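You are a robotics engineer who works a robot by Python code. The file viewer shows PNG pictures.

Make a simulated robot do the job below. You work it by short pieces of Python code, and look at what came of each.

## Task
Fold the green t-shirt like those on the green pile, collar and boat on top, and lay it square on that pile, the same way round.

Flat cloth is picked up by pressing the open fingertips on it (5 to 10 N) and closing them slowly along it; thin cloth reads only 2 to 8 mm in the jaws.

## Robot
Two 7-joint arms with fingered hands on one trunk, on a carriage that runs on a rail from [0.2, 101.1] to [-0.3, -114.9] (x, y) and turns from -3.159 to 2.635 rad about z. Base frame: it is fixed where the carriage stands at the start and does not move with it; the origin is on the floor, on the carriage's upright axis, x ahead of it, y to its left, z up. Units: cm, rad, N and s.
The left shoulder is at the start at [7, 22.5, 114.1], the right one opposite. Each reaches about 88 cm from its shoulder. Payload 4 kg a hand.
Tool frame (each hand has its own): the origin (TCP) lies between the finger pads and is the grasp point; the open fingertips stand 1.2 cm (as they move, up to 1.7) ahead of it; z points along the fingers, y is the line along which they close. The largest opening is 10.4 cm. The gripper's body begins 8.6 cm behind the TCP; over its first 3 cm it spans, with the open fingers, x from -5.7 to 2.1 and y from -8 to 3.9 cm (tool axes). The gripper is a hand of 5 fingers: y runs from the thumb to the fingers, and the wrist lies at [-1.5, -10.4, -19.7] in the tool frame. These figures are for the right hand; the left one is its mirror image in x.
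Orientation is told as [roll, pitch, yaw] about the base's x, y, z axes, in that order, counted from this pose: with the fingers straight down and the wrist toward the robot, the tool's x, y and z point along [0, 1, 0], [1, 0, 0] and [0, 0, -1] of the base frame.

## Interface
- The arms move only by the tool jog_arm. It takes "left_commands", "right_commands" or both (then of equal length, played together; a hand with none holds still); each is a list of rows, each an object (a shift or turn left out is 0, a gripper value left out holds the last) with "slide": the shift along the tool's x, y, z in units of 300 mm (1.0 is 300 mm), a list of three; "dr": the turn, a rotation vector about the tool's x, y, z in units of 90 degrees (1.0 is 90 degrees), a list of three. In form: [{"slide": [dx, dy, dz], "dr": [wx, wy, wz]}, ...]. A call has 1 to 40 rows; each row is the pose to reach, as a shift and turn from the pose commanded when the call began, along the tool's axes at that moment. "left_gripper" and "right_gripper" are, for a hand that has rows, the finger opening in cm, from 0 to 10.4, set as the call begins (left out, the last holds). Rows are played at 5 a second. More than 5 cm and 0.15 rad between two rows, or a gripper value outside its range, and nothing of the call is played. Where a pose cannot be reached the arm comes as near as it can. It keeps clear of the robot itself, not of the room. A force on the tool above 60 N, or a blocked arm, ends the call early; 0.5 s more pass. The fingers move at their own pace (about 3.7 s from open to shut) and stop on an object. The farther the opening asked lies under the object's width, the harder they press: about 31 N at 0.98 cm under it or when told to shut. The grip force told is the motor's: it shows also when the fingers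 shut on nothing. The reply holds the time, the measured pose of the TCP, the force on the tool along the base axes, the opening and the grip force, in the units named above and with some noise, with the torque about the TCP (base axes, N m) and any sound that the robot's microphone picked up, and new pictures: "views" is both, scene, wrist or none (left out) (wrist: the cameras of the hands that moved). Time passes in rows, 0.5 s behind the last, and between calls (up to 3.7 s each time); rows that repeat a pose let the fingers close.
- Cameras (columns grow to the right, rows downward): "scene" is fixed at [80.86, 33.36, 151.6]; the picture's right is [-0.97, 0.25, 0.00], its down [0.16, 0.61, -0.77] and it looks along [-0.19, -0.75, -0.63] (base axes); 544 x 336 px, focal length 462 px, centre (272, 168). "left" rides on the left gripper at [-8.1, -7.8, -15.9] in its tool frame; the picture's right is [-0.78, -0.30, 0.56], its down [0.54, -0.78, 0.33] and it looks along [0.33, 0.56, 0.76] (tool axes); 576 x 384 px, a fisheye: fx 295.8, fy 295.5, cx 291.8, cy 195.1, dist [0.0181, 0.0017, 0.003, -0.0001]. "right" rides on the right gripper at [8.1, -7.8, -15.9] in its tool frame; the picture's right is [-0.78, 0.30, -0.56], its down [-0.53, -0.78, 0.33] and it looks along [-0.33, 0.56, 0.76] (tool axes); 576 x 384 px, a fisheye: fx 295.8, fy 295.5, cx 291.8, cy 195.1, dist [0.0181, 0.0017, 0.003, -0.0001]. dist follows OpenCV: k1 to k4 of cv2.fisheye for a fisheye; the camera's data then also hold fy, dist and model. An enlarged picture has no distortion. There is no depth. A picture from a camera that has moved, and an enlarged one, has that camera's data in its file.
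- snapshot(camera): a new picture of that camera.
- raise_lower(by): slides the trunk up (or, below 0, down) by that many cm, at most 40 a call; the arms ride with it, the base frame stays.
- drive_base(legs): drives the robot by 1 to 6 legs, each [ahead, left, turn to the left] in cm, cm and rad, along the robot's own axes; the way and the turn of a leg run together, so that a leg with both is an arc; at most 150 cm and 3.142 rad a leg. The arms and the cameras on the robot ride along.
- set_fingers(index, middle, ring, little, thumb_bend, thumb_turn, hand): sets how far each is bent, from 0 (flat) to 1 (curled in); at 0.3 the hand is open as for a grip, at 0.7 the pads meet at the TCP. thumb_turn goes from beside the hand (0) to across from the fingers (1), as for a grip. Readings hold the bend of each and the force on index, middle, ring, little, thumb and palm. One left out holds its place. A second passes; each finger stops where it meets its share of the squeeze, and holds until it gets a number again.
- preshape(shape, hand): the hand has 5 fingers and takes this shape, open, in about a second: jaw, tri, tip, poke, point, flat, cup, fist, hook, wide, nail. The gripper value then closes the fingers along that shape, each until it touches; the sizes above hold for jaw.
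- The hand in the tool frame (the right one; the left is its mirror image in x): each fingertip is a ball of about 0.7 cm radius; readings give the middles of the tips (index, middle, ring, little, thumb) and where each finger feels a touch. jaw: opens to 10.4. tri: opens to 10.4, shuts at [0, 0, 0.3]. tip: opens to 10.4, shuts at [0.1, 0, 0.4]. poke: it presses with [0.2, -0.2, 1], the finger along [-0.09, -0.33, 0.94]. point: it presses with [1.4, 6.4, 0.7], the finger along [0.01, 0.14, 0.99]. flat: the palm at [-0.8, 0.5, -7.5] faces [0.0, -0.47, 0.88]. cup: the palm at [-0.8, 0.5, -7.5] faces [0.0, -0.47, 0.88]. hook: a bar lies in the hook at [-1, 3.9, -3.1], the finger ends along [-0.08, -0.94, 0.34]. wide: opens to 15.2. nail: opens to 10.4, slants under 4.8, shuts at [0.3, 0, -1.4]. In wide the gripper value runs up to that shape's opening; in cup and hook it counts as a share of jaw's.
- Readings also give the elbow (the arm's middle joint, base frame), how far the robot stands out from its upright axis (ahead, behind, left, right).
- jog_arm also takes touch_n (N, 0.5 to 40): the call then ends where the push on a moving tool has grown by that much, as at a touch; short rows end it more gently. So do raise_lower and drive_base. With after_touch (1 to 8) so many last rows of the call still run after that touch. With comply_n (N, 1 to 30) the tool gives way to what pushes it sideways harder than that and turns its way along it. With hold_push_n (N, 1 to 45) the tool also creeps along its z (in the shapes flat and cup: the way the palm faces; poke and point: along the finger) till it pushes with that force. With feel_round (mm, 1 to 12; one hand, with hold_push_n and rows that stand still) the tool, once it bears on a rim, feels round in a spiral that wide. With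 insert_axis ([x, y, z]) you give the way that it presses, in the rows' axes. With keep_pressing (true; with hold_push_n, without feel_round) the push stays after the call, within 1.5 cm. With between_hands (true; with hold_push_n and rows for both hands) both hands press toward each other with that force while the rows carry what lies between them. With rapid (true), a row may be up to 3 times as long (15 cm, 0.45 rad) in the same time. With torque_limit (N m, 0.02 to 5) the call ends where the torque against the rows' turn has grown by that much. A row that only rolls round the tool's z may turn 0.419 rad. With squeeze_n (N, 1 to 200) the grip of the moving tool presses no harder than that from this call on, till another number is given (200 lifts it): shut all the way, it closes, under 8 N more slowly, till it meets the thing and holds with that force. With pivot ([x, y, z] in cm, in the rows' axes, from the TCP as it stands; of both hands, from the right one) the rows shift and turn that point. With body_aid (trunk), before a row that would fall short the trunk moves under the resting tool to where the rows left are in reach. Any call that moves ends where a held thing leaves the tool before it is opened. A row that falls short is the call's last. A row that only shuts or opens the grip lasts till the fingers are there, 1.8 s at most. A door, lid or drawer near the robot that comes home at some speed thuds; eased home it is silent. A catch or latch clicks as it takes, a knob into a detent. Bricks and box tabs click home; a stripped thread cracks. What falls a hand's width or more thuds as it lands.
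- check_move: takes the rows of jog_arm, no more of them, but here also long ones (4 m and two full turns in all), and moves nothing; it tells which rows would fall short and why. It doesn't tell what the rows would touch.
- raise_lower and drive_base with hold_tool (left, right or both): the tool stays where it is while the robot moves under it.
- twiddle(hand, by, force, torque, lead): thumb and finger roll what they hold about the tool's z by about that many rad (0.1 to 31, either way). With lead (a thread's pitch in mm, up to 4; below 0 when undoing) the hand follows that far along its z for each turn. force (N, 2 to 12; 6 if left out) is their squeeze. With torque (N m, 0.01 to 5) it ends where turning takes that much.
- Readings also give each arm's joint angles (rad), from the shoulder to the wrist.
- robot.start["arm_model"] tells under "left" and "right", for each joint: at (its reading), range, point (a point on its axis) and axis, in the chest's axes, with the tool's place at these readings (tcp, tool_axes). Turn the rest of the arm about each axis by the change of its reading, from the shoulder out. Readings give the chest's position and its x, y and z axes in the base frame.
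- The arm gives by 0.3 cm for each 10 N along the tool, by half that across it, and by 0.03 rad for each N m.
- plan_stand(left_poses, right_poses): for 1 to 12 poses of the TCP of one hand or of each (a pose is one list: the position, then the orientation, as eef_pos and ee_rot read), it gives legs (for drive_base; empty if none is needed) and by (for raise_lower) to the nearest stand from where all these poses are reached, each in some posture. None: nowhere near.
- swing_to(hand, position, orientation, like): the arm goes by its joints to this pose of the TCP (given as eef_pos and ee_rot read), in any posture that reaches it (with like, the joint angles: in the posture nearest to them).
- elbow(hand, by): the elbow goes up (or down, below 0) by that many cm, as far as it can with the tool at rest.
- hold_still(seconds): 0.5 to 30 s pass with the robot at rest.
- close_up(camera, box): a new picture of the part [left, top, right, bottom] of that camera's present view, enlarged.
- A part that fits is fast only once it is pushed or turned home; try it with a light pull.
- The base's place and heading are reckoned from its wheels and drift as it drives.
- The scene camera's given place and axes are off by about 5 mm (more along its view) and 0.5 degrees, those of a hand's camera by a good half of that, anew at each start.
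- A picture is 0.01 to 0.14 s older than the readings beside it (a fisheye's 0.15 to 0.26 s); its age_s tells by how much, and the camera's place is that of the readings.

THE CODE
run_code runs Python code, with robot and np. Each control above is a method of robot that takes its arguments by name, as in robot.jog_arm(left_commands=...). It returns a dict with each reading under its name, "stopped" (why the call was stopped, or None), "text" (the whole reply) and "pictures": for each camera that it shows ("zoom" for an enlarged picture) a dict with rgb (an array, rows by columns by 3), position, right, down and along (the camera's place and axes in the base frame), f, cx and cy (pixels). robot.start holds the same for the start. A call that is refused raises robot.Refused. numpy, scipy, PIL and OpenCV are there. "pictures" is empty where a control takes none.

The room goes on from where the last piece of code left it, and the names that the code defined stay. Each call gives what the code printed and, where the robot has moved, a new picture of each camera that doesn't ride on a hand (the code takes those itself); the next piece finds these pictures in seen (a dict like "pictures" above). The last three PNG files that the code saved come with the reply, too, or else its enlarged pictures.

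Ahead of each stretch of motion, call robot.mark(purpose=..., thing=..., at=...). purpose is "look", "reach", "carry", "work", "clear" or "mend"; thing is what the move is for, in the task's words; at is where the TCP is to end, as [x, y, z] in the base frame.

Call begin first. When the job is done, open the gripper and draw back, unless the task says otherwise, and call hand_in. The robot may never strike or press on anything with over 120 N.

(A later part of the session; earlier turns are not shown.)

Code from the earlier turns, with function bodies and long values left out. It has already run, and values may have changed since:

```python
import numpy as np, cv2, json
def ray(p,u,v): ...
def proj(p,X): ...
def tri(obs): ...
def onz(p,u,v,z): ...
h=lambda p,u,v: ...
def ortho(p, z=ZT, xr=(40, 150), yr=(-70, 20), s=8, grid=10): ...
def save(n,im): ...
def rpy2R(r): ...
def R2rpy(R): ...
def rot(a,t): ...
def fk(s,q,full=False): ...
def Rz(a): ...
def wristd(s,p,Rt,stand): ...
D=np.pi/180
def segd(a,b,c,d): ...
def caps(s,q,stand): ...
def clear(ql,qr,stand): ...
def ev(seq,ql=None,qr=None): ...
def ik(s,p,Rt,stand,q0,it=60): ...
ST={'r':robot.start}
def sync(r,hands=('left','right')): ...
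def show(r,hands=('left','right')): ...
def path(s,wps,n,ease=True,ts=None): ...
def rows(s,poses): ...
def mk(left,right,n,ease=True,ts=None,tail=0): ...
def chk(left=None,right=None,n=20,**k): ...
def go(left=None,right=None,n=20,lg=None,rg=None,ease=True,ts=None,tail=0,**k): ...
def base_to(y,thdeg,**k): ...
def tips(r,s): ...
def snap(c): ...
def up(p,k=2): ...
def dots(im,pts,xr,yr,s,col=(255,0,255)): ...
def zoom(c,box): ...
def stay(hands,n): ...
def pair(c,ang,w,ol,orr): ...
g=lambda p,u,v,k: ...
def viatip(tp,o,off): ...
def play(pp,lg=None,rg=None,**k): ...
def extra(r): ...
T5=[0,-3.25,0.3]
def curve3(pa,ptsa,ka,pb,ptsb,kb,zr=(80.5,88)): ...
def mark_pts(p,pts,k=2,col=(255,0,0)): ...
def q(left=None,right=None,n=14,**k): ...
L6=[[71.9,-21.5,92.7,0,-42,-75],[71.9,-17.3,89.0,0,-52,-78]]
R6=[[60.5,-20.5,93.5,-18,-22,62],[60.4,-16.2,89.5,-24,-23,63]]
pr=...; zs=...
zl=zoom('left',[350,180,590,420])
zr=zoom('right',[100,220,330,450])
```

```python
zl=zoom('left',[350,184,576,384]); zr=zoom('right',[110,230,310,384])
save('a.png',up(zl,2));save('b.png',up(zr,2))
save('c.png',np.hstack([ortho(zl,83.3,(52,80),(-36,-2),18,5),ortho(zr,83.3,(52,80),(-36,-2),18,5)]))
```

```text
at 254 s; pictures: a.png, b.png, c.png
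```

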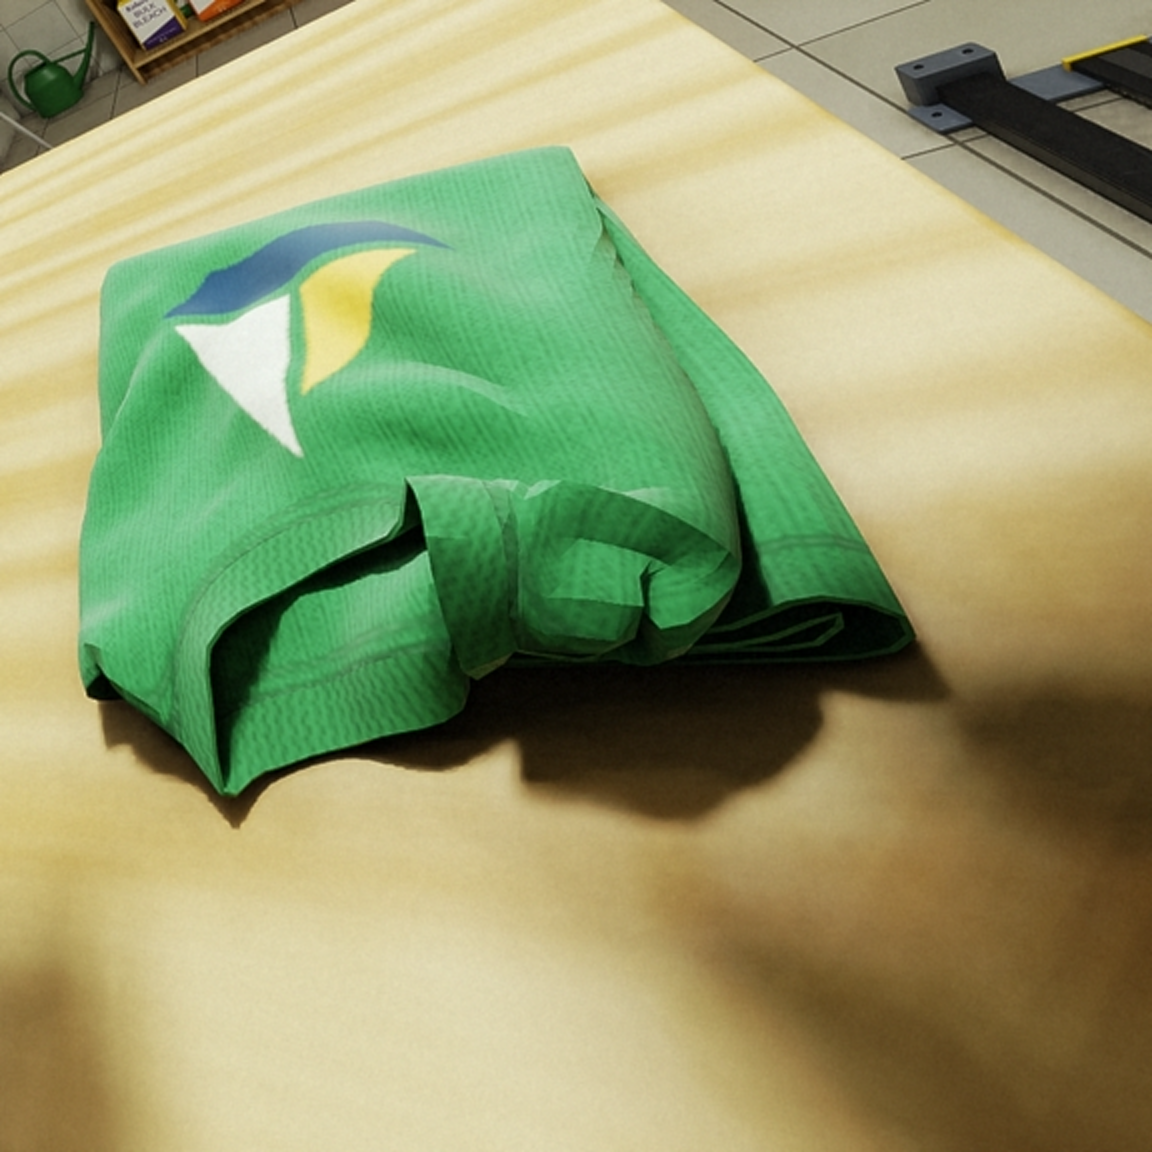

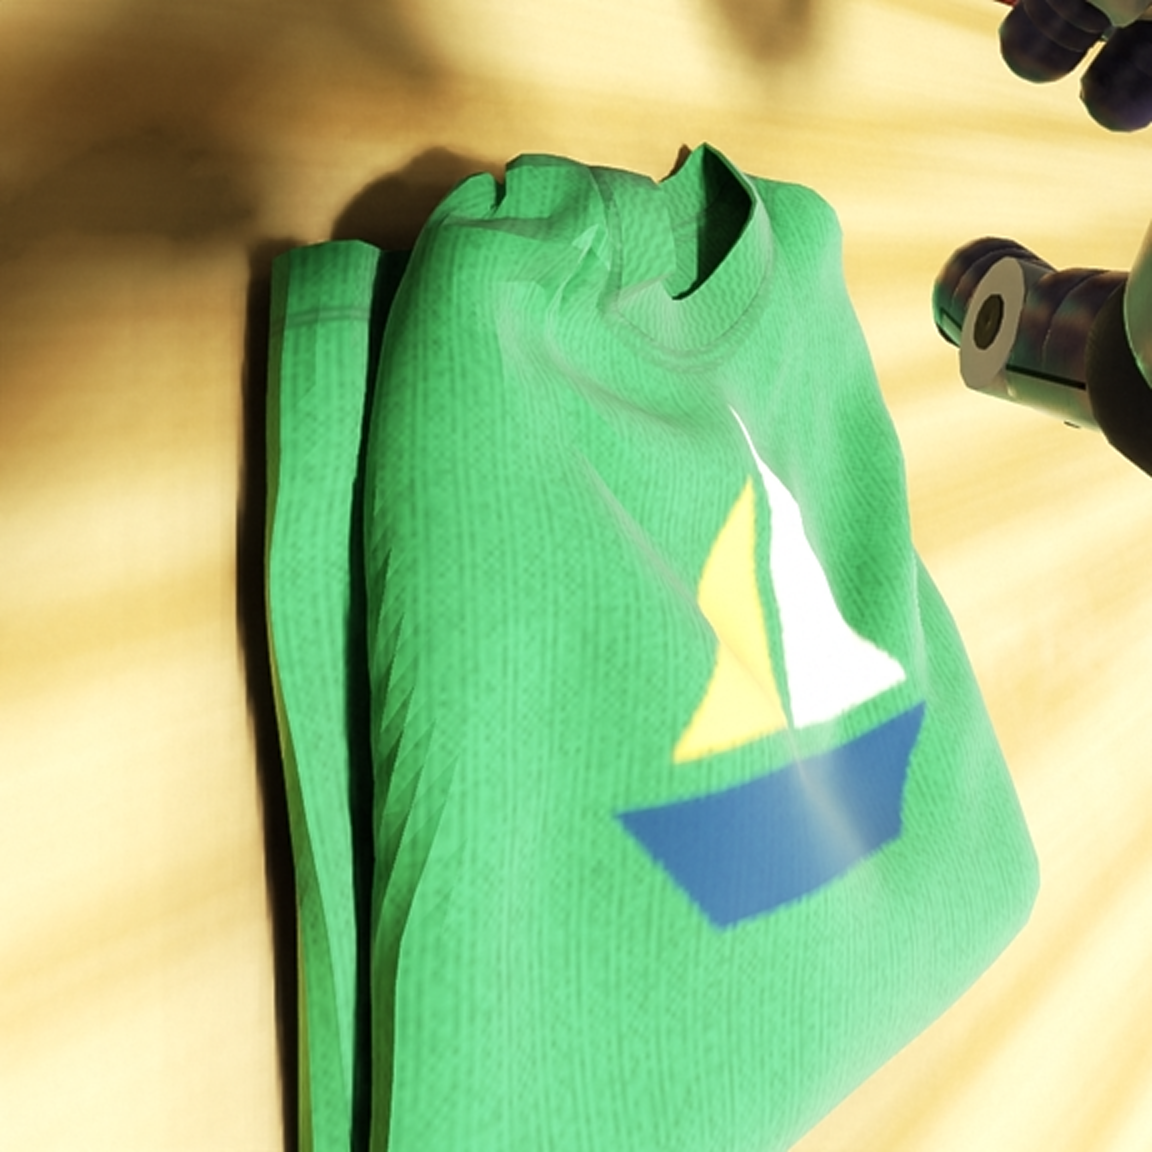

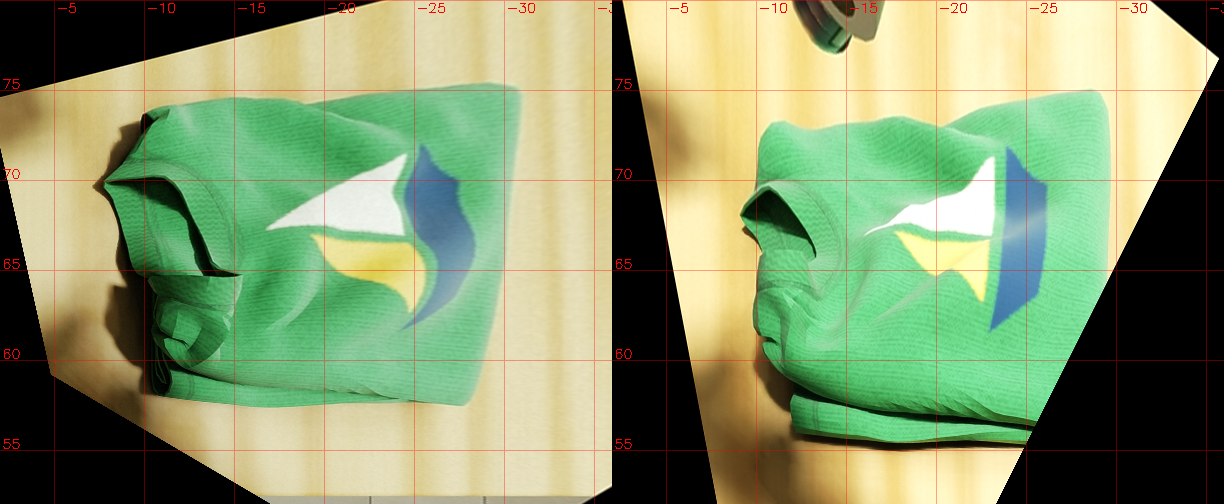

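```python
for n,a,b in [('sail tip',(301,457),(730,405)),('yellow tip',(304,393),(751,478)),('white corner',(175,326),(905,678)),('mast foot',(289,296),(796,727)),('yellow corner',(415,251),(674,762)),('hull near',(449,247),(614,816)),('hull far',(164,317),(924,702)),('far collar tip',(228,796),(706,143)),('near collar tip',(407,478),(676,299)),('collar base',(520,485),(607,305)),('notch',(650,570),(497,212)),('far fold corner',(108,268),(1038,880)),('hem near',(914,638),(274,262))]:
    print(n,tri([g(zl,*a,2),g(zr,*b,2)]))
print('near fold corner',tri([g(zl,568,147,2),g(zs,652,240,2)]),'far',tri([g(zl,108,268,2),g(zs,332,274,2)]))
print('far shoulder',tri([g(zl,90,697,2),g(zs,402,620,2)]))
zp=zoom('left',[160,280,260,380]); save('a.png',up(zp,2))
zp2=zoom('right',[320,270,420,370]); save('b.png',up(zp2,2))
```

```text
sail tip (array([ 66.93, -16.12,  83.65]), [0.26, 0.26])
yellow tip (array([ 66.38, -17.9 ,  84.28]), [0.25, 0.25])
white corner (array([ 70.79, -23.23,  83.99]), [0.28, 0.28])
mast foot (array([ 66.51, -23.07,  83.97]), [0.23, 0.23])
yellow corner (array([ 62.32, -22.57,  84.58]), [0.26, 0.26])
hull near (array([ 61.44, -23.07,  83.91]), [0.34, 0.34])
hull far (array([ 71.23, -23.91,  84.05]), [0.28, 0.28])
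far collar tip (array([70.4 , -8.36, 81.69]), [0.21, 0.21])
near collar tip (array([ 64.22, -13.84,  84.91]), [0.14, 0.14])
collar base (array([ 62.31, -13.72,  84.52]), [0.05, 0.05])
notch (array([ 60.68, -11.59,  83.95]), [0.26, 0.26])
far fold corner (array([ 74.23, -28.86,  84.06]), [0.32, 0.32])
hem near (array([ 57.66, -11.76,  81.32]), [0.32, 0.32])
near fold corner (array([ 57.29, -29.36,  82.25]), [0.06, 0.06]) far (array([ 74.64, -29.55,  83.99]), [0.03, 0.03])
far shoulder (array([ 74.86, -10.86,  81.35]), [0.17, 0.17])
at 254 s; pictures: a.png, b.png
```

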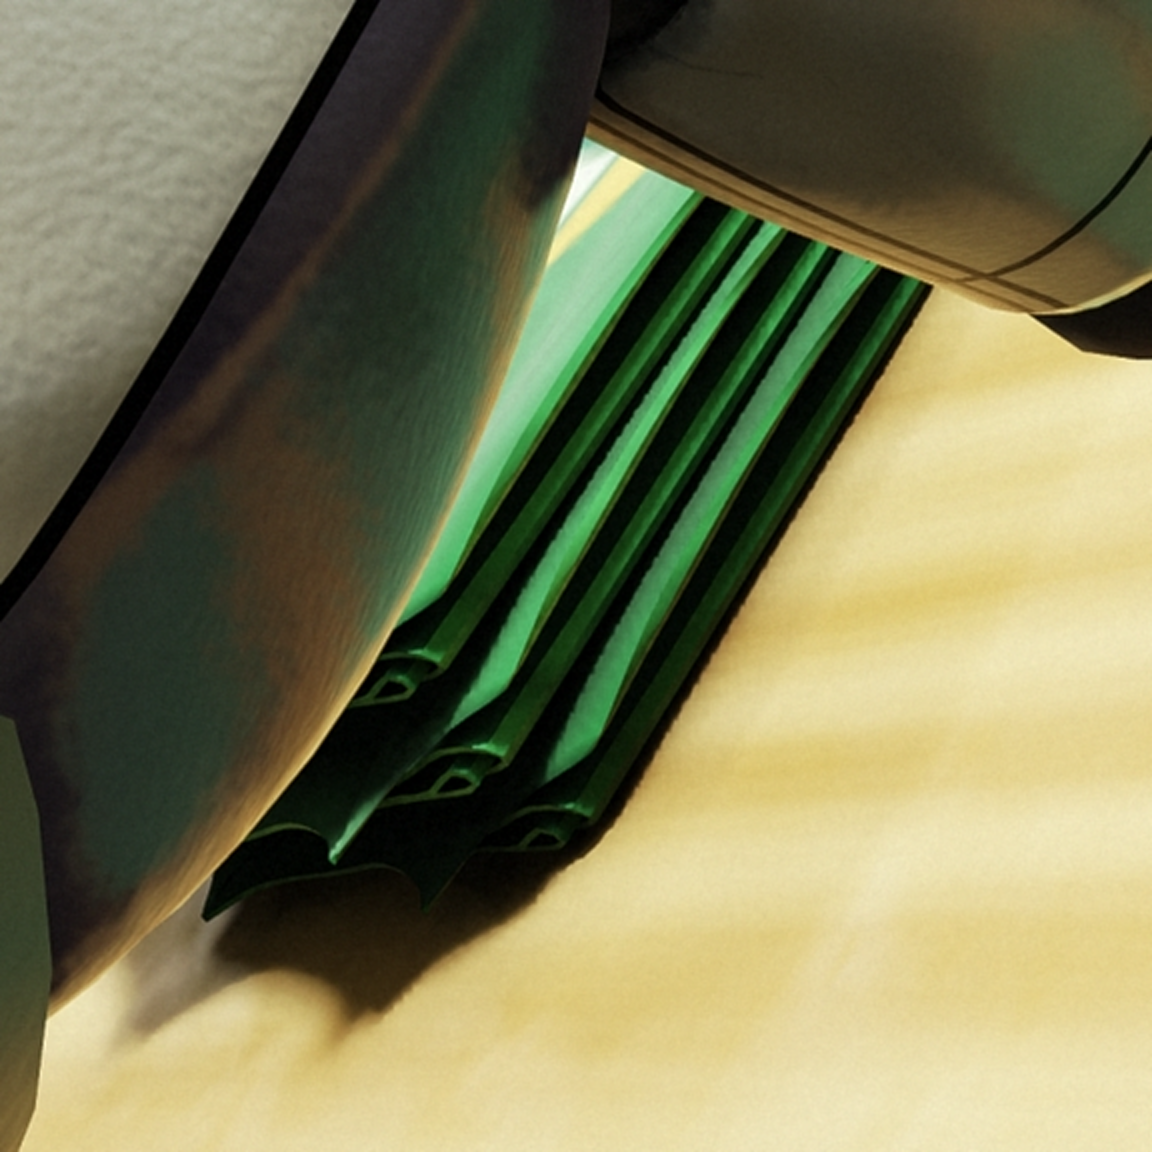

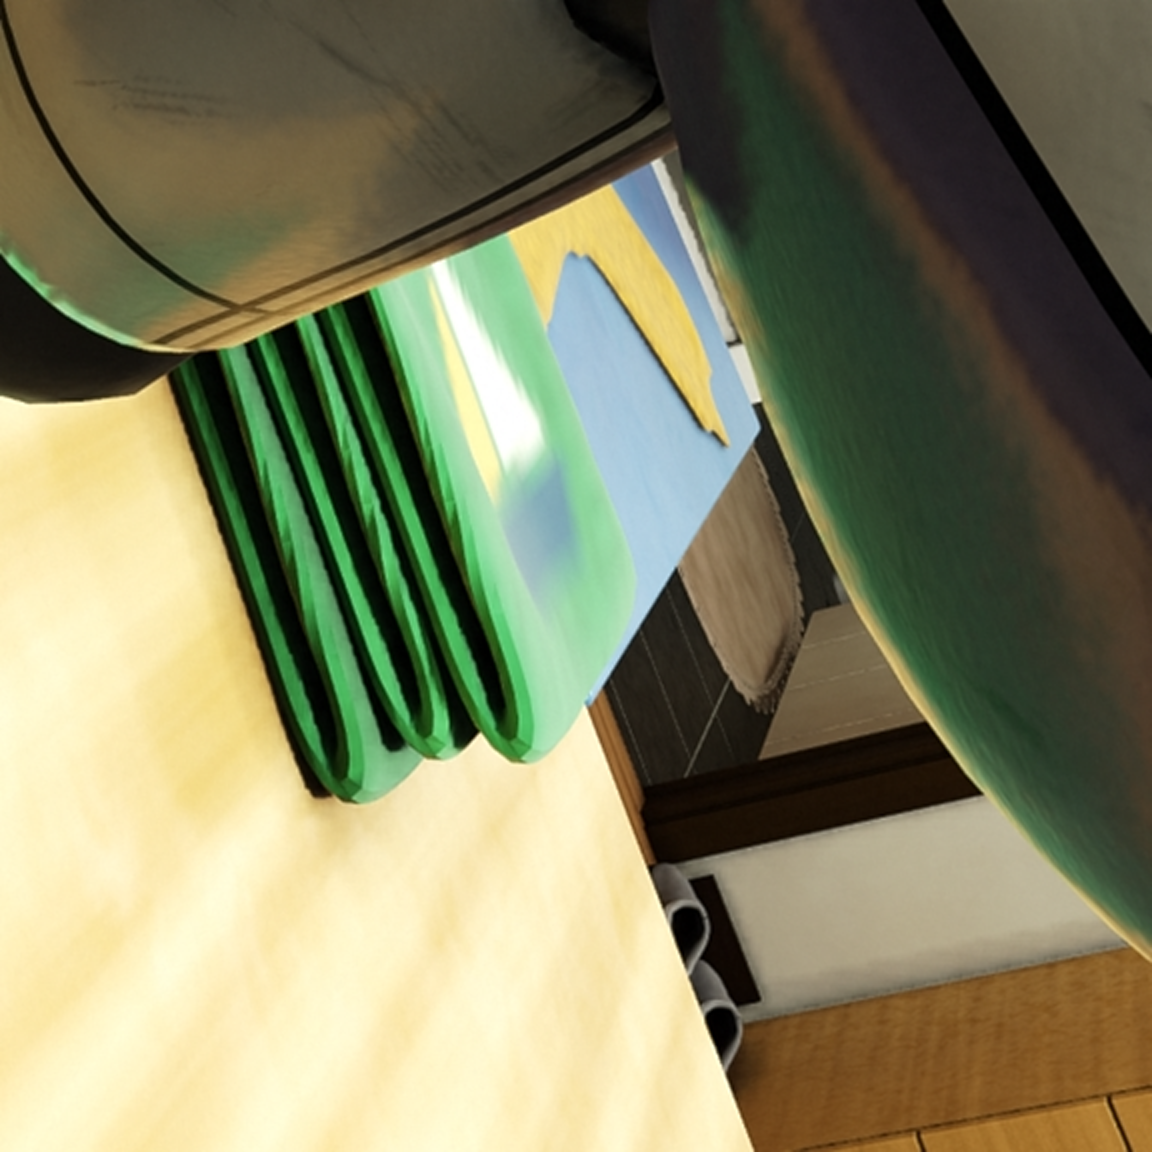

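```python
o=[-12,-25,62]
RS=[viatip([63.7,-16.8,88.5],o,T5),viatip([63.6,-16.2,84.1],o,T5)]
LS=[[66,0,99,0,-47,-58],[57,10,99,0,-54,-38]]
ok=q(LS,RS,n=14)
RS2=[viatip([62.4,-12.3,84.0],o,T5),viatip([61.2,-8.8,83.2],o,T5),viatip([61.0,-8.0,85.0],o,T5),viatip([62,-10,89.0],o,T5)]
ok2=q(LS+[LS[-1]]*4,RS+RS2,n=30,ts=[.2,.4,.55,.7,.8,1.0]) if False else q(None,RS+RS2,n=30)
print(np.round(RS+RS2,1))
```

```text
["right hand would fall short: row 13, 14 (row 13: the arm would meet the robot's body; short by 0.8 cm and 0.0 rad; the last pose is in reach with the trunk moved by -10.0 cm; with body_aid the robot looks for a place from which the rows are in reach)"]
    ["right hand would fall short: row 14, 15, 16, 17, 18, 19, 20, 21, 22, 23, 24, 25, 26, 27, 28, 29, 30 (row 14: the arm would meet the robot's body; short by 0.6 cm and 0.0 rad; no clear posture reaches the last pose from here; with body_aid the robot looks for a place from which the rows are in reach)"]
[[ 65.  -14.3  90.1 -12.  -25.   62. ]
 [ 64.9 -13.7  85.7 -12.  -25.   62. ]
 [ 63.7  -9.8  85.6 -12.  -25.   62. ]
 [ 62.5  -6.3  84.8 -12.  -25.   62. ]
 [ 62.3  -5.5  86.6 -12.  -25.   62. ]
 [ 63.3  -7.5  90.6 -12.  -25.   62. ]]
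at 254 s; pictures: scene
```

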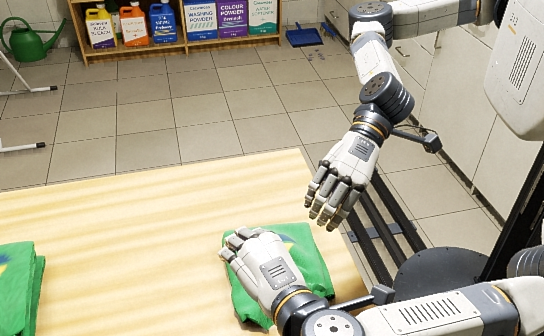

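```python
robot.mark(purpose='reach',thing='green t-shirt, curled near shoulder',at=[64.9,-13.7,85.7])
r=base_to(-26,-13.64)
LS=[[63,8,99,0,-48,-58],[54,13,99,0,-55,-35]]
q(LS,RS,n=14)
q(LS+[LS[-1]]*4,RS+RS2,n=30,ts=[.2,.4,.55,.7,.8,1.0])
```

```text
t 255.4 stopped None base [-0.51, -25.98, -0.243] chest [-0.07, -25.74, 114.14]
  left [72.44, -2.04, 95.97] [ -0.1 -42.  -73.7] F [-1.5, 0.8, 0.5] w 2.83 g 0.0 ff [0.0, 0.1, 0.1, 0.0, 0.1, 0.0] el [36.1, 15.7, 102.8]
  right [58.46, -6.54, 97.0] [-20.  -23.1  60.2] F [0.0, 0.5, -1.1] w 2.73 g 0.1 ff [0.1, 0.0, 0.0, 0.0, 0.0, 0.0] el [35.1, -49.2, 109.4]
    ['every row is in reach']
    ['every row is in reach']
at 255 s; pictures: scene
```

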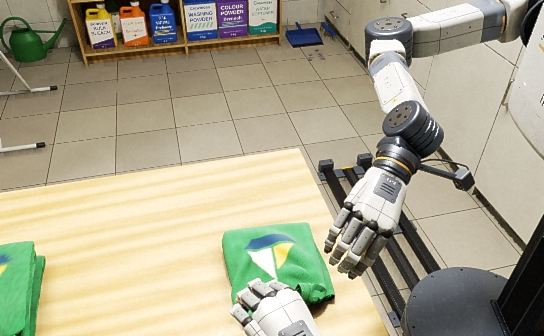

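```python
r=go(left=LS,right=RS,n=14,rg=5,lg=6)
robot.mark(purpose='mend',thing='green t-shirt, brush out the curled near shoulder',at=RS2[1][:3])
r=go(right=RS2,n=16)
pl=snap('left');pr=snap('right');zs=zoom('scene',[210,200,350,336])
zr=zoom('right',[110,200,330,384])
save('a.png',up(pl,2));save('b.png',up(zr,2));save('c.png',up(zs,2))
```

```text
t 258.7 stopped None base [-0.51, -25.95, -0.243] chest [-0.09, -25.82, 114.25]
  left [53.92, 12.91, 99.09] [  0.1 -54.9 -35.2] F [-2.1, 2.1, -0.1] w 5.95 g 0.1 ff [0.0, 0.0, 0.0, 0.0, 0.0, 0.0] el [6.4, 20.7, 93.4]
  right [64.83, -13.73, 85.78] [-12.1 -25.2  62.2] F [0.2, 0.5, -0.9] w 4.9 g 0.2 ff [0.0, 0.0, 0.0, 0.0, 0.0, 0.0] el [33.9, -52.4, 104.71]
  >> left joints allow a turn about the tool's z of: [2.618, -0.524]
  >> right joints allow a turn about the tool's z of: [0.0, 0.0]
t 262.5 stopped None base [-0.51, -25.95, -0.243] chest [-0.08, -25.82, 114.25]
  right [63.26, -7.57, 90.67] [-12.2 -25.2  62.2] F [0.5, 0.6, -0.5] w 4.9 g 0.1 ff [0.0, 0.0, 0.0, 0.0, 0.0, 0.0] el [34.4, -48.4, 106.1]
  >> right joints allow a turn about the tool's z of: [0.698, 0.0]
at 263 s; pictures: scene, a.png, b.png, c.png
```

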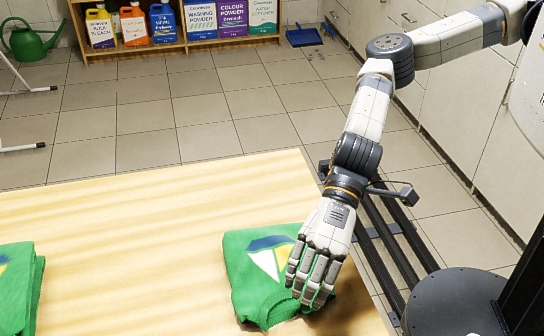

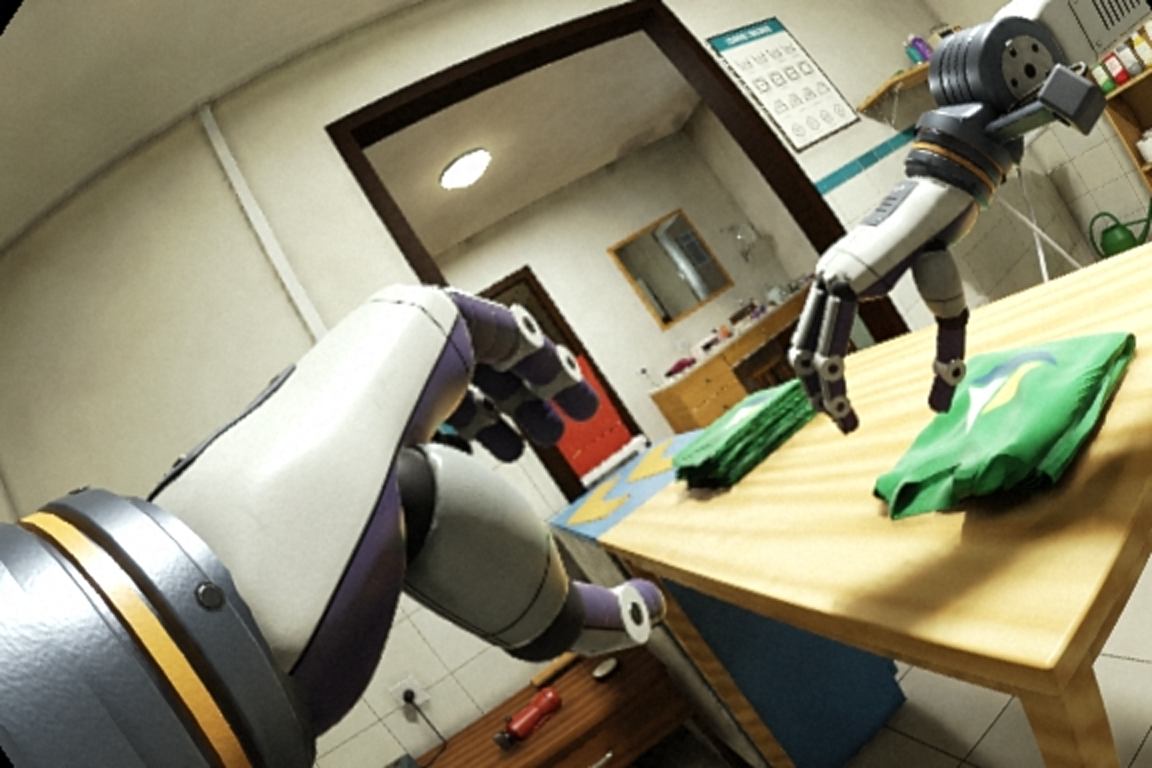

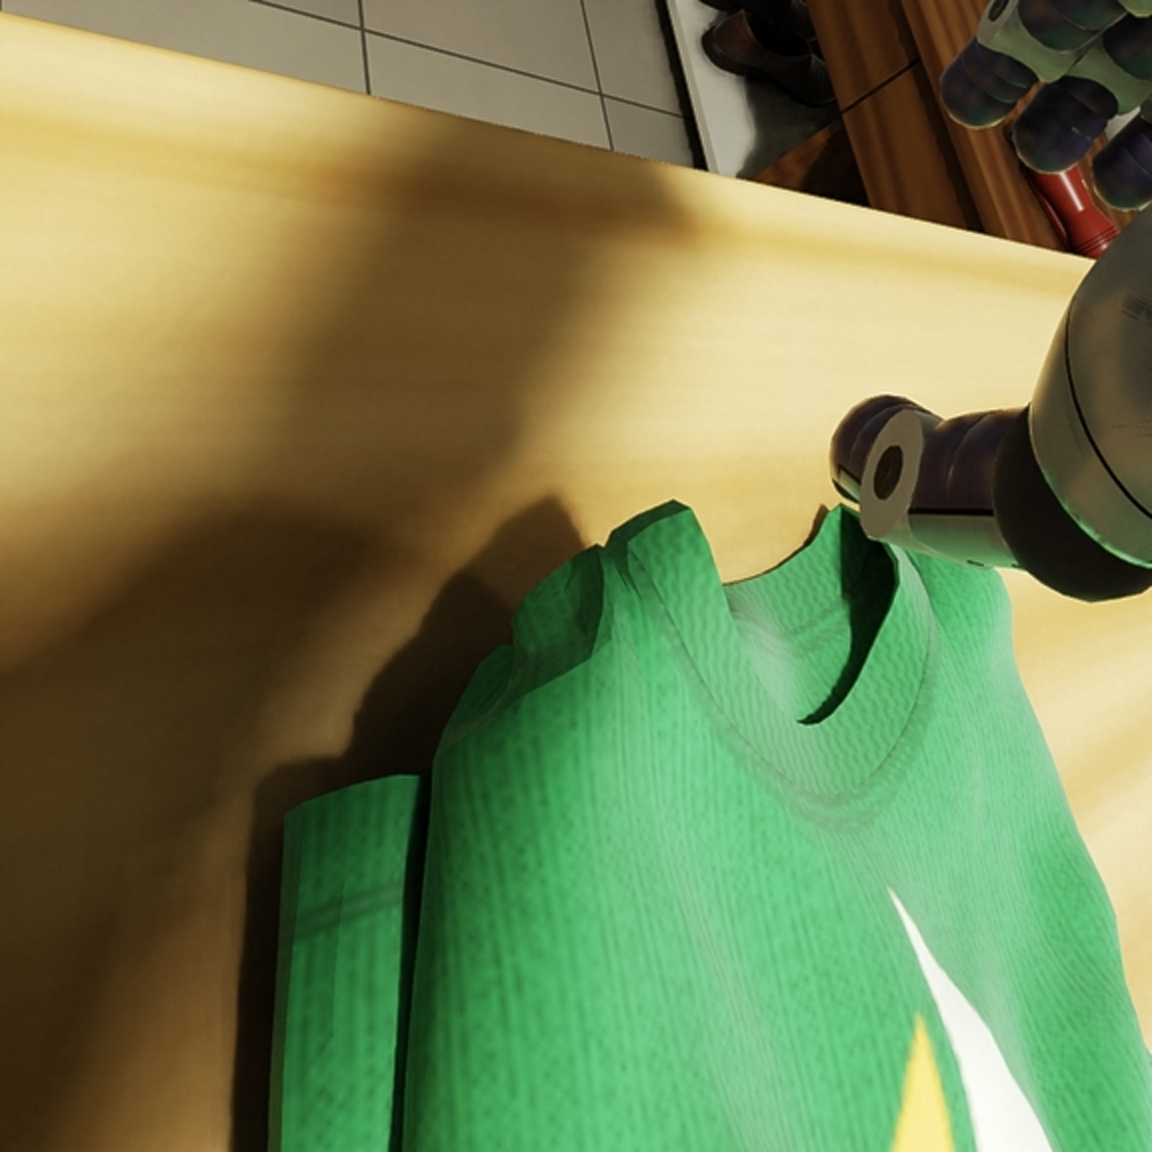

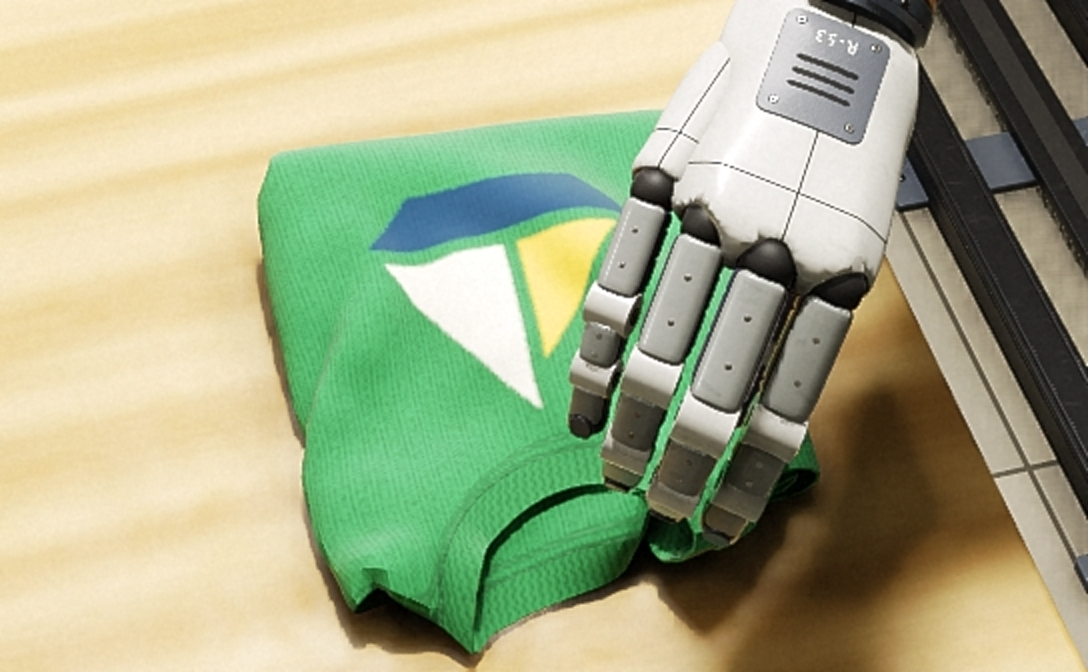

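```python
zl=zoom('left',[420,150,576,280]); save('a.png',up(zl,2))
print('table edge',onz(*g(pl,1050,668,2),80.3),onz(*g(pl,1150,450,2),80.3))
zs2=zoom('scene',[280,180,380,336]);save('b.png',ortho(zs2,80.3,(46,66),(-40,-4),20,5))
RP=[[66,-17,90,-4,-8,54],[66.8,-20.5,86.5,0,0,50],[66.8,-20.5,82.6,0,0,50]]
q(None,RP+[[55.8,-20.5,82.2,0,0,50]],n=24)
```

```text
table edge [51.08  1.19 80.3 ] [ 52.24 -15.64  80.3 ]
    ['every row is in reach']
at 263 s; pictures: scene, a.png, b.png
```

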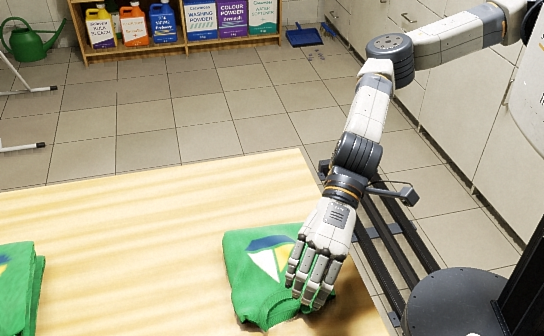

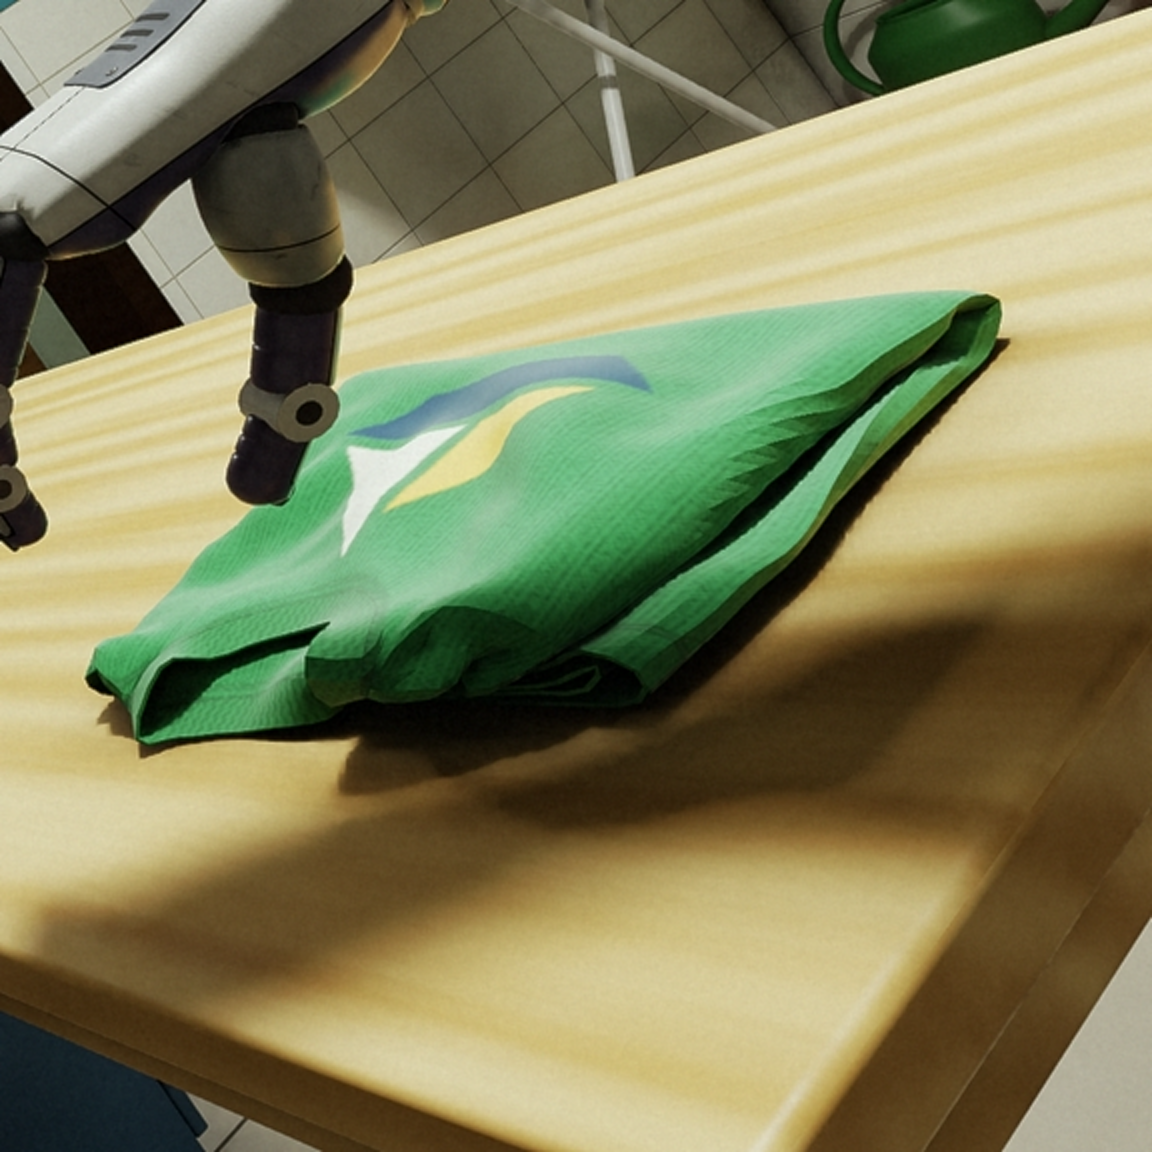

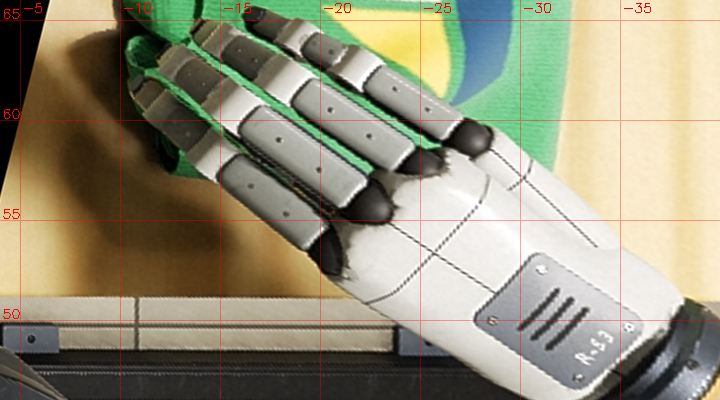

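```python
LW=[[48,8,96,0,-58,-22],[44,2,92,0,-61,-14],[42.5,-1,90,0,-62,-10]]
if q(LW,RP,n=16):
    robot.mark(purpose='reach',thing='green t-shirt, press it flat',at=RP[-1][:3])
    r=go(left=LW,right=RP,n=16,rg=8,lg=7)
    r=play(stay(['right'],4),hold_push_n=3)
    pl=snap('left');zs=zoom('scene',[210,200,350,336])
    save('a.png',up(pl,2));save('c.png',up(zs,2))
```

```text
['every row is in reach']
t 266.1 stopped None base [-0.51, -25.94, -0.243] chest [-0.09, -25.82, 114.14]
  left [42.52, -1.05, 90.01] [  0.6 -62.1 -10.6] F [-2.3, 2.2, -0.5] w 6.75 g 0.0 ff [0.0, 0.0, 0.0, 0.2, 0.0, 0.1] el [-10.5, -2.4, 88.9]
  right [66.77, -20.58, 82.63] [ 0.1 -0.1 49.8] F [0.4, 0.5, 0.7] w 7.84 g 0.1 ff [0.1, 0.0, 0.0, 0.0, 0.1, 0.0] el [34.4, -46.7, 106.3]
  >> left joints allow a turn about the tool's z of: [2.094, -0.698]
  >> right joints allow a turn about the tool's z of: [0.873, -0.175]
t 267.5 stopped None base [-0.51, -25.94, -0.243] chest [-0.1, -25.81, 114.14]
  right [66.75, -20.56, 82.34] [ 0.1 -0.1 49.8] F [0.5, 0.3, 1.2] w 7.17 g 1.2 ff [0.1, 0.1, 0.1, 0.0, 0.1, 0.1] el [34.3, -46.6, 106.2]
  >> left_mean force: [-2.25, 2.12, -0.42]
  >> right_mean force: [0.33, 0.37, 0.83]
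  >> right joints allow a turn about the tool's z of: [0.873, -0.175]
at 268 s; pictures: scene, a.png, c.png
```

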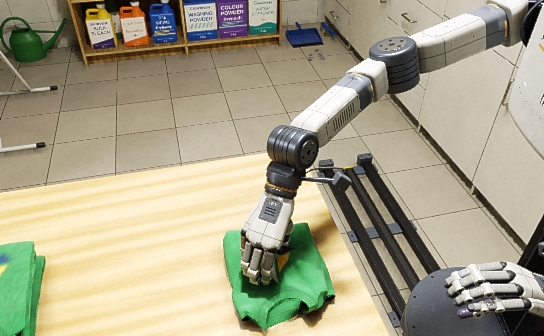

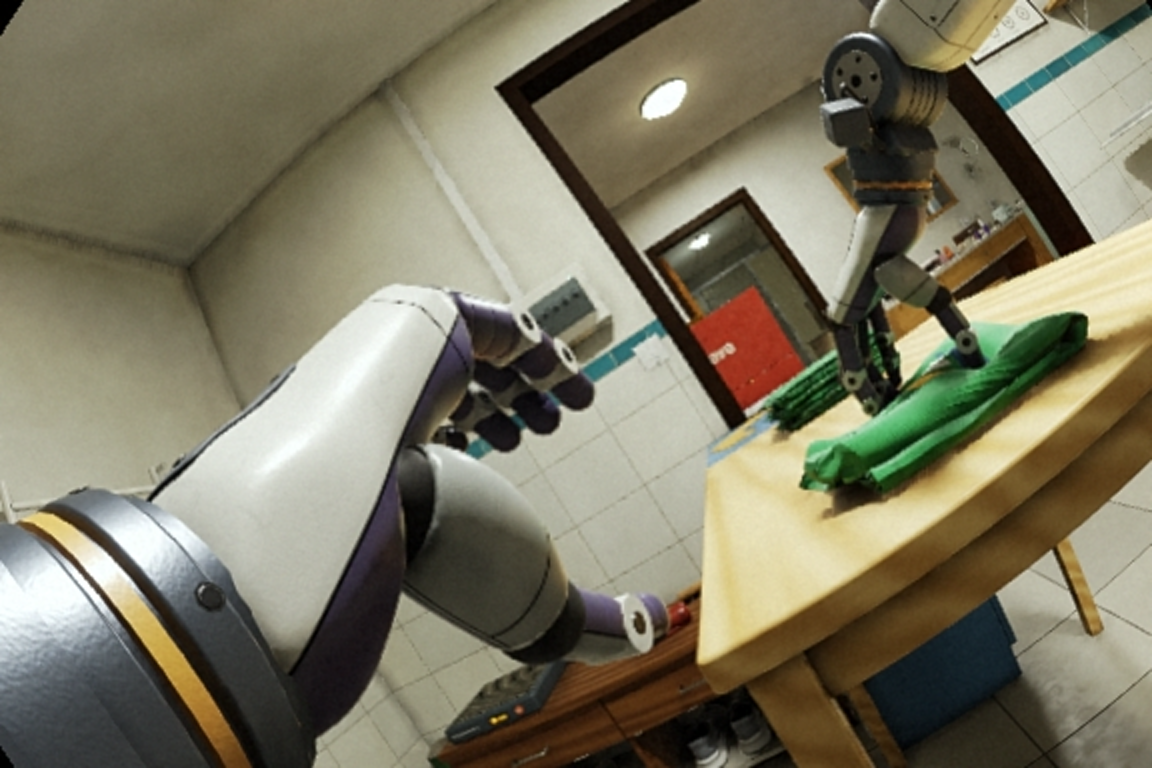

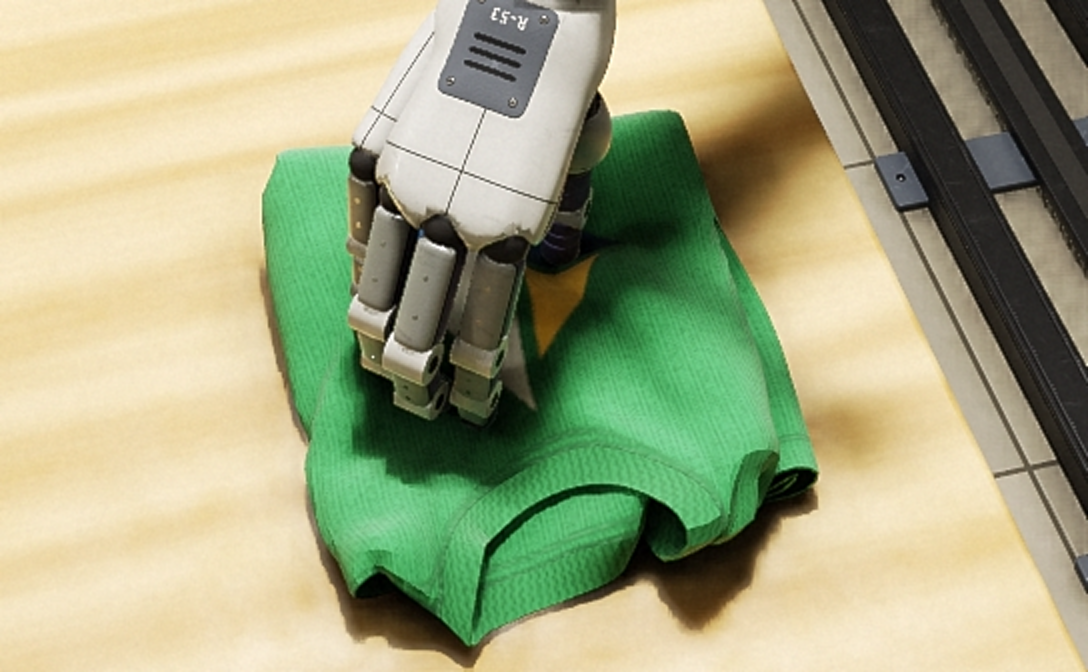

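```python
robot.mark(purpose='work',thing='green t-shirt, slide it to the table edge',at=[55.8,-20.5,82.2])
r=go(right=[[63.7,-20.55,82.25,0,0,50]],n=8,hold_push_n=3)
zs=zoom('scene',[210,200,350,336]);save('c.png',up(zs,2))
```

```text
t 270.4 stopped None base [-0.51, -25.94, -0.243] chest [-0.11, -25.81, 114.14]
  right [63.68, -20.57, 82.19] [ 0.   0.  50.3] F [1.4, 0.6, 2.7] w 7.28 g 0.6 ff [0.0, 0.0, 0.1, 0.0, 0.1, 0.0] el [34.3, -50.6, 105.7]
  >> right joints allow a turn about the tool's z of: [1.222, -0.349]
at 270 s; pictures: scene, c.png
```

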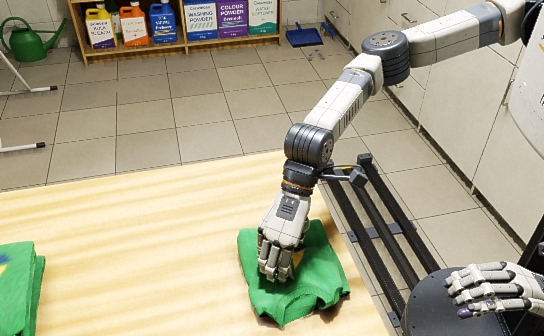

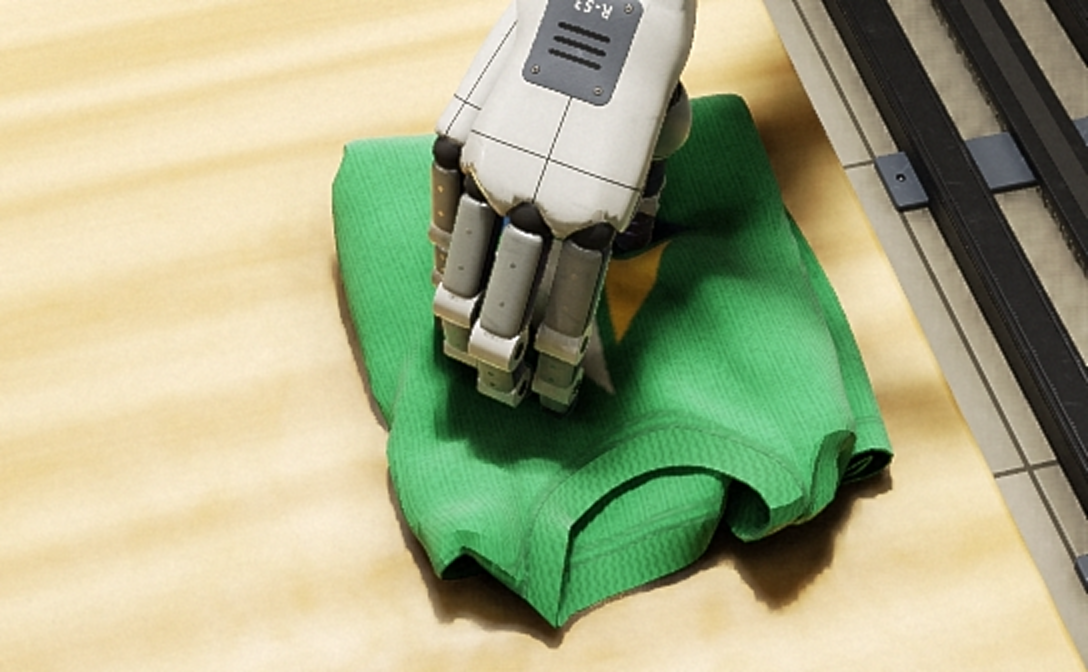

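```python
r=go(right=[[55.8,-20.55,82.2,0,0,50]],n=12,hold_push_n=3)
RU=[[55.8,-20.8,88,0,-3,50],[53,-31,104,-8,-18,56],[49,-42,117,-12,-30,62]]
LP=[[42,-6,88,0,-62,-7],[41.5,-14,84.5,0,-62,-3],[42,-19.5,82.5,0,-62,0]]
if q(LP,RU,n=18,ts=[.25,.62,1]):
    robot.mark(purpose='reach',thing='green t-shirt, overhanging near edge',at=[49.8,-19.5,81.0])
    r=go(left=LP,right=RU,n=18,ts=[.25,.62,1])
    pl=snap('left');zs=zoom('scene',[260,190,420,336]);zl=zoom('left',[200,130,480,384])
    save('a.png',up(pl,2));save('b.png',up(zl,2));save('c.png',up(zs,2))
```

```text
t 273.4 stopped None base [-0.51, -25.94, -0.243] chest [-0.1, -25.82, 114.14]
  right [55.86, -20.49, 82.18] [-0.2  0.  49.8] F [1.7, 0.3, 3.0] w 7.28 g 0.7 ff [0.1, 0.1, 0.1, 0.0, 0.1, 0.0] el [33.5, -56.5, 105.4]
  >> right joints allow a turn about the tool's z of: [1.571, -1.047]
    ["left hand would fall short: row 8, 9, 10, 11, 12, 13, 14, 15, 16, 17, 18 (row 8: the arm would meet the robot's body; short by 0.7 cm and 0.0 rad; another posture of the arm reaches the last pose; with body_aid the robot looks for a place from which the rows are in reach)"]
at 274 s; pictures: scene
```

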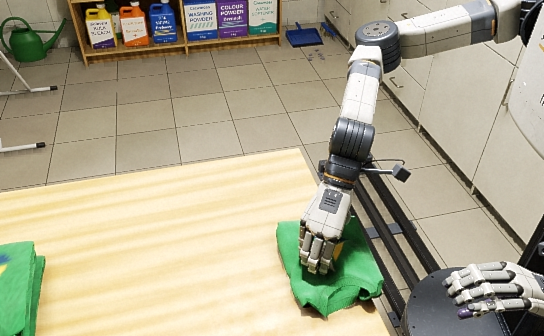

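```python
r=ST['r']; print(r['left_joint angles'], r['trunk travel left (down, up)'], r['stands out'])
print([j['range'] for j in robot.start['arm_model']['left']['joints']] if 'joints' in robot.start['arm_model']['left'] else robot.start['arm_model']['left'])
for yaw in (0,-6,-12):
    for x0 in (44,47):
        LP=[[x0,-4,85,0,-62,-8],[x0+.5,-12,81.5,0,-62,yaw],[47.5,-19.5,81,0,-62,yaw],[49.8,-19.5,81,0,-62,yaw]]
        print(yaw,x0); q(LP,None,n=18)
print(robot.plan_stand(left_poses=[[44,-19.5,81,0,-62*D,0],[49.8,-19.5,81,0,-62*D,0]])['text'])
```

```text
[-0.784, -0.096, 0.545, 2.407, 2.075, -0.372, -1.719] [-63.6, 30.4] [60.0, 48.0, 148.0, 111.0]
{'at': [1.89543, 0.60842, -1.5968, 1.93819, 1.24669, -1.47376, 1.35176], 'range': [[-1.15192, 2.96706], [-0.40143, 2.56563], [-2.56563, 2.56563], [0.03491, 2.51327], [-2.86234, 2.86234], [-2.00713, 2.00713], [-3.00197, 3.00197]], 'point': [[7.0, 15.5, 0.0], [7.0, 22.5, 0.0], [14.93, 28.33, 2.67], [34.54, 40.29, 9.22], [38.78, 30.83, 10.36], [43.87, 9.7, 11.52], [47.18, 9.71, 7.13]], 'axis': [[0.0, -1.0, 0.0], [-0.319, 0.0, 0.9478], [-0.7777, -0.5716, -0.2618], [0.3048, 0.0213, -0.9522], [-0.2338, 0.9708, -0.0531], [-0.7781, -0.2196, -0.5885], [-0.6029, -0.0017, 0.7978]], 'slides': [False, False, False, False, False, False, False], 'tcp': [54.34, 8.23, -8.19], 'tool_axes': [[-0.0028, 1.0, 0.0], [1.0, 0.0028, 0.0014], [0.0014, 0.0, -1.0]]}
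0 44
    ["left hand would fall short: row 8, 9, 10, 11, 12, 13, 14, 15, 16, 17, 18 (row 8: the arm would meet the robot's body; short by 1.2 cm and 0.017 rad; another posture of the arm reaches the last pose; with body_aid the robot looks for a place from which the rows are in reach)"]
0 47
    ["left hand would fall short: row 8, 9, 10, 11, 12, 13, 14, 15, 16, 17, 18 (row 8: the arm would meet the robot's body; short by 0.8 cm and 0.017 rad; another posture of the arm reaches the last pose; with body_aid the robot looks for a place from which the rows are in reach)"]
-6 44
    ["left hand would fall short: row 10, 11, 12, 13, 14, 15, 16, 17, 18 (row 10: the arm would meet the robot's body; short by 0.8 cm and 0.0 rad; another posture of the arm reaches the last pose; with body_aid the robot looks for a place from which the rows are in reach)"]
-6 47
    ["left hand would fall short: row 10, 11, 12, 13, 14, 15, 16, 17, 18 (row 10: the arm would meet the robot's body; short by 0.7 cm and 0.0 rad; another posture of the arm reaches the last pose; with body_aid the robot looks for a place from which the rows are in reach)"]
-12 44
    ["left hand would fall short: row 14, 15, 16, 17, 18 (row 14: the arm would meet the robot's body; short by 1.3 cm and 0.0 rad; another posture of the arm reaches the last pose; with body_aid the robot looks for a place from which the rows are in reach)"]
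-12 47
    ["left hand would fall short: row 14, 15, 16, 17, 18 (row 14: the arm would meet the robot's body; short by 1.4 cm and 0.0 rad; another posture of the arm reaches the last pose; with body_aid the robot looks for a place from which the rows are in reach)"]
legs: []
by: 0.0
at 274 s; pictures: scene
```

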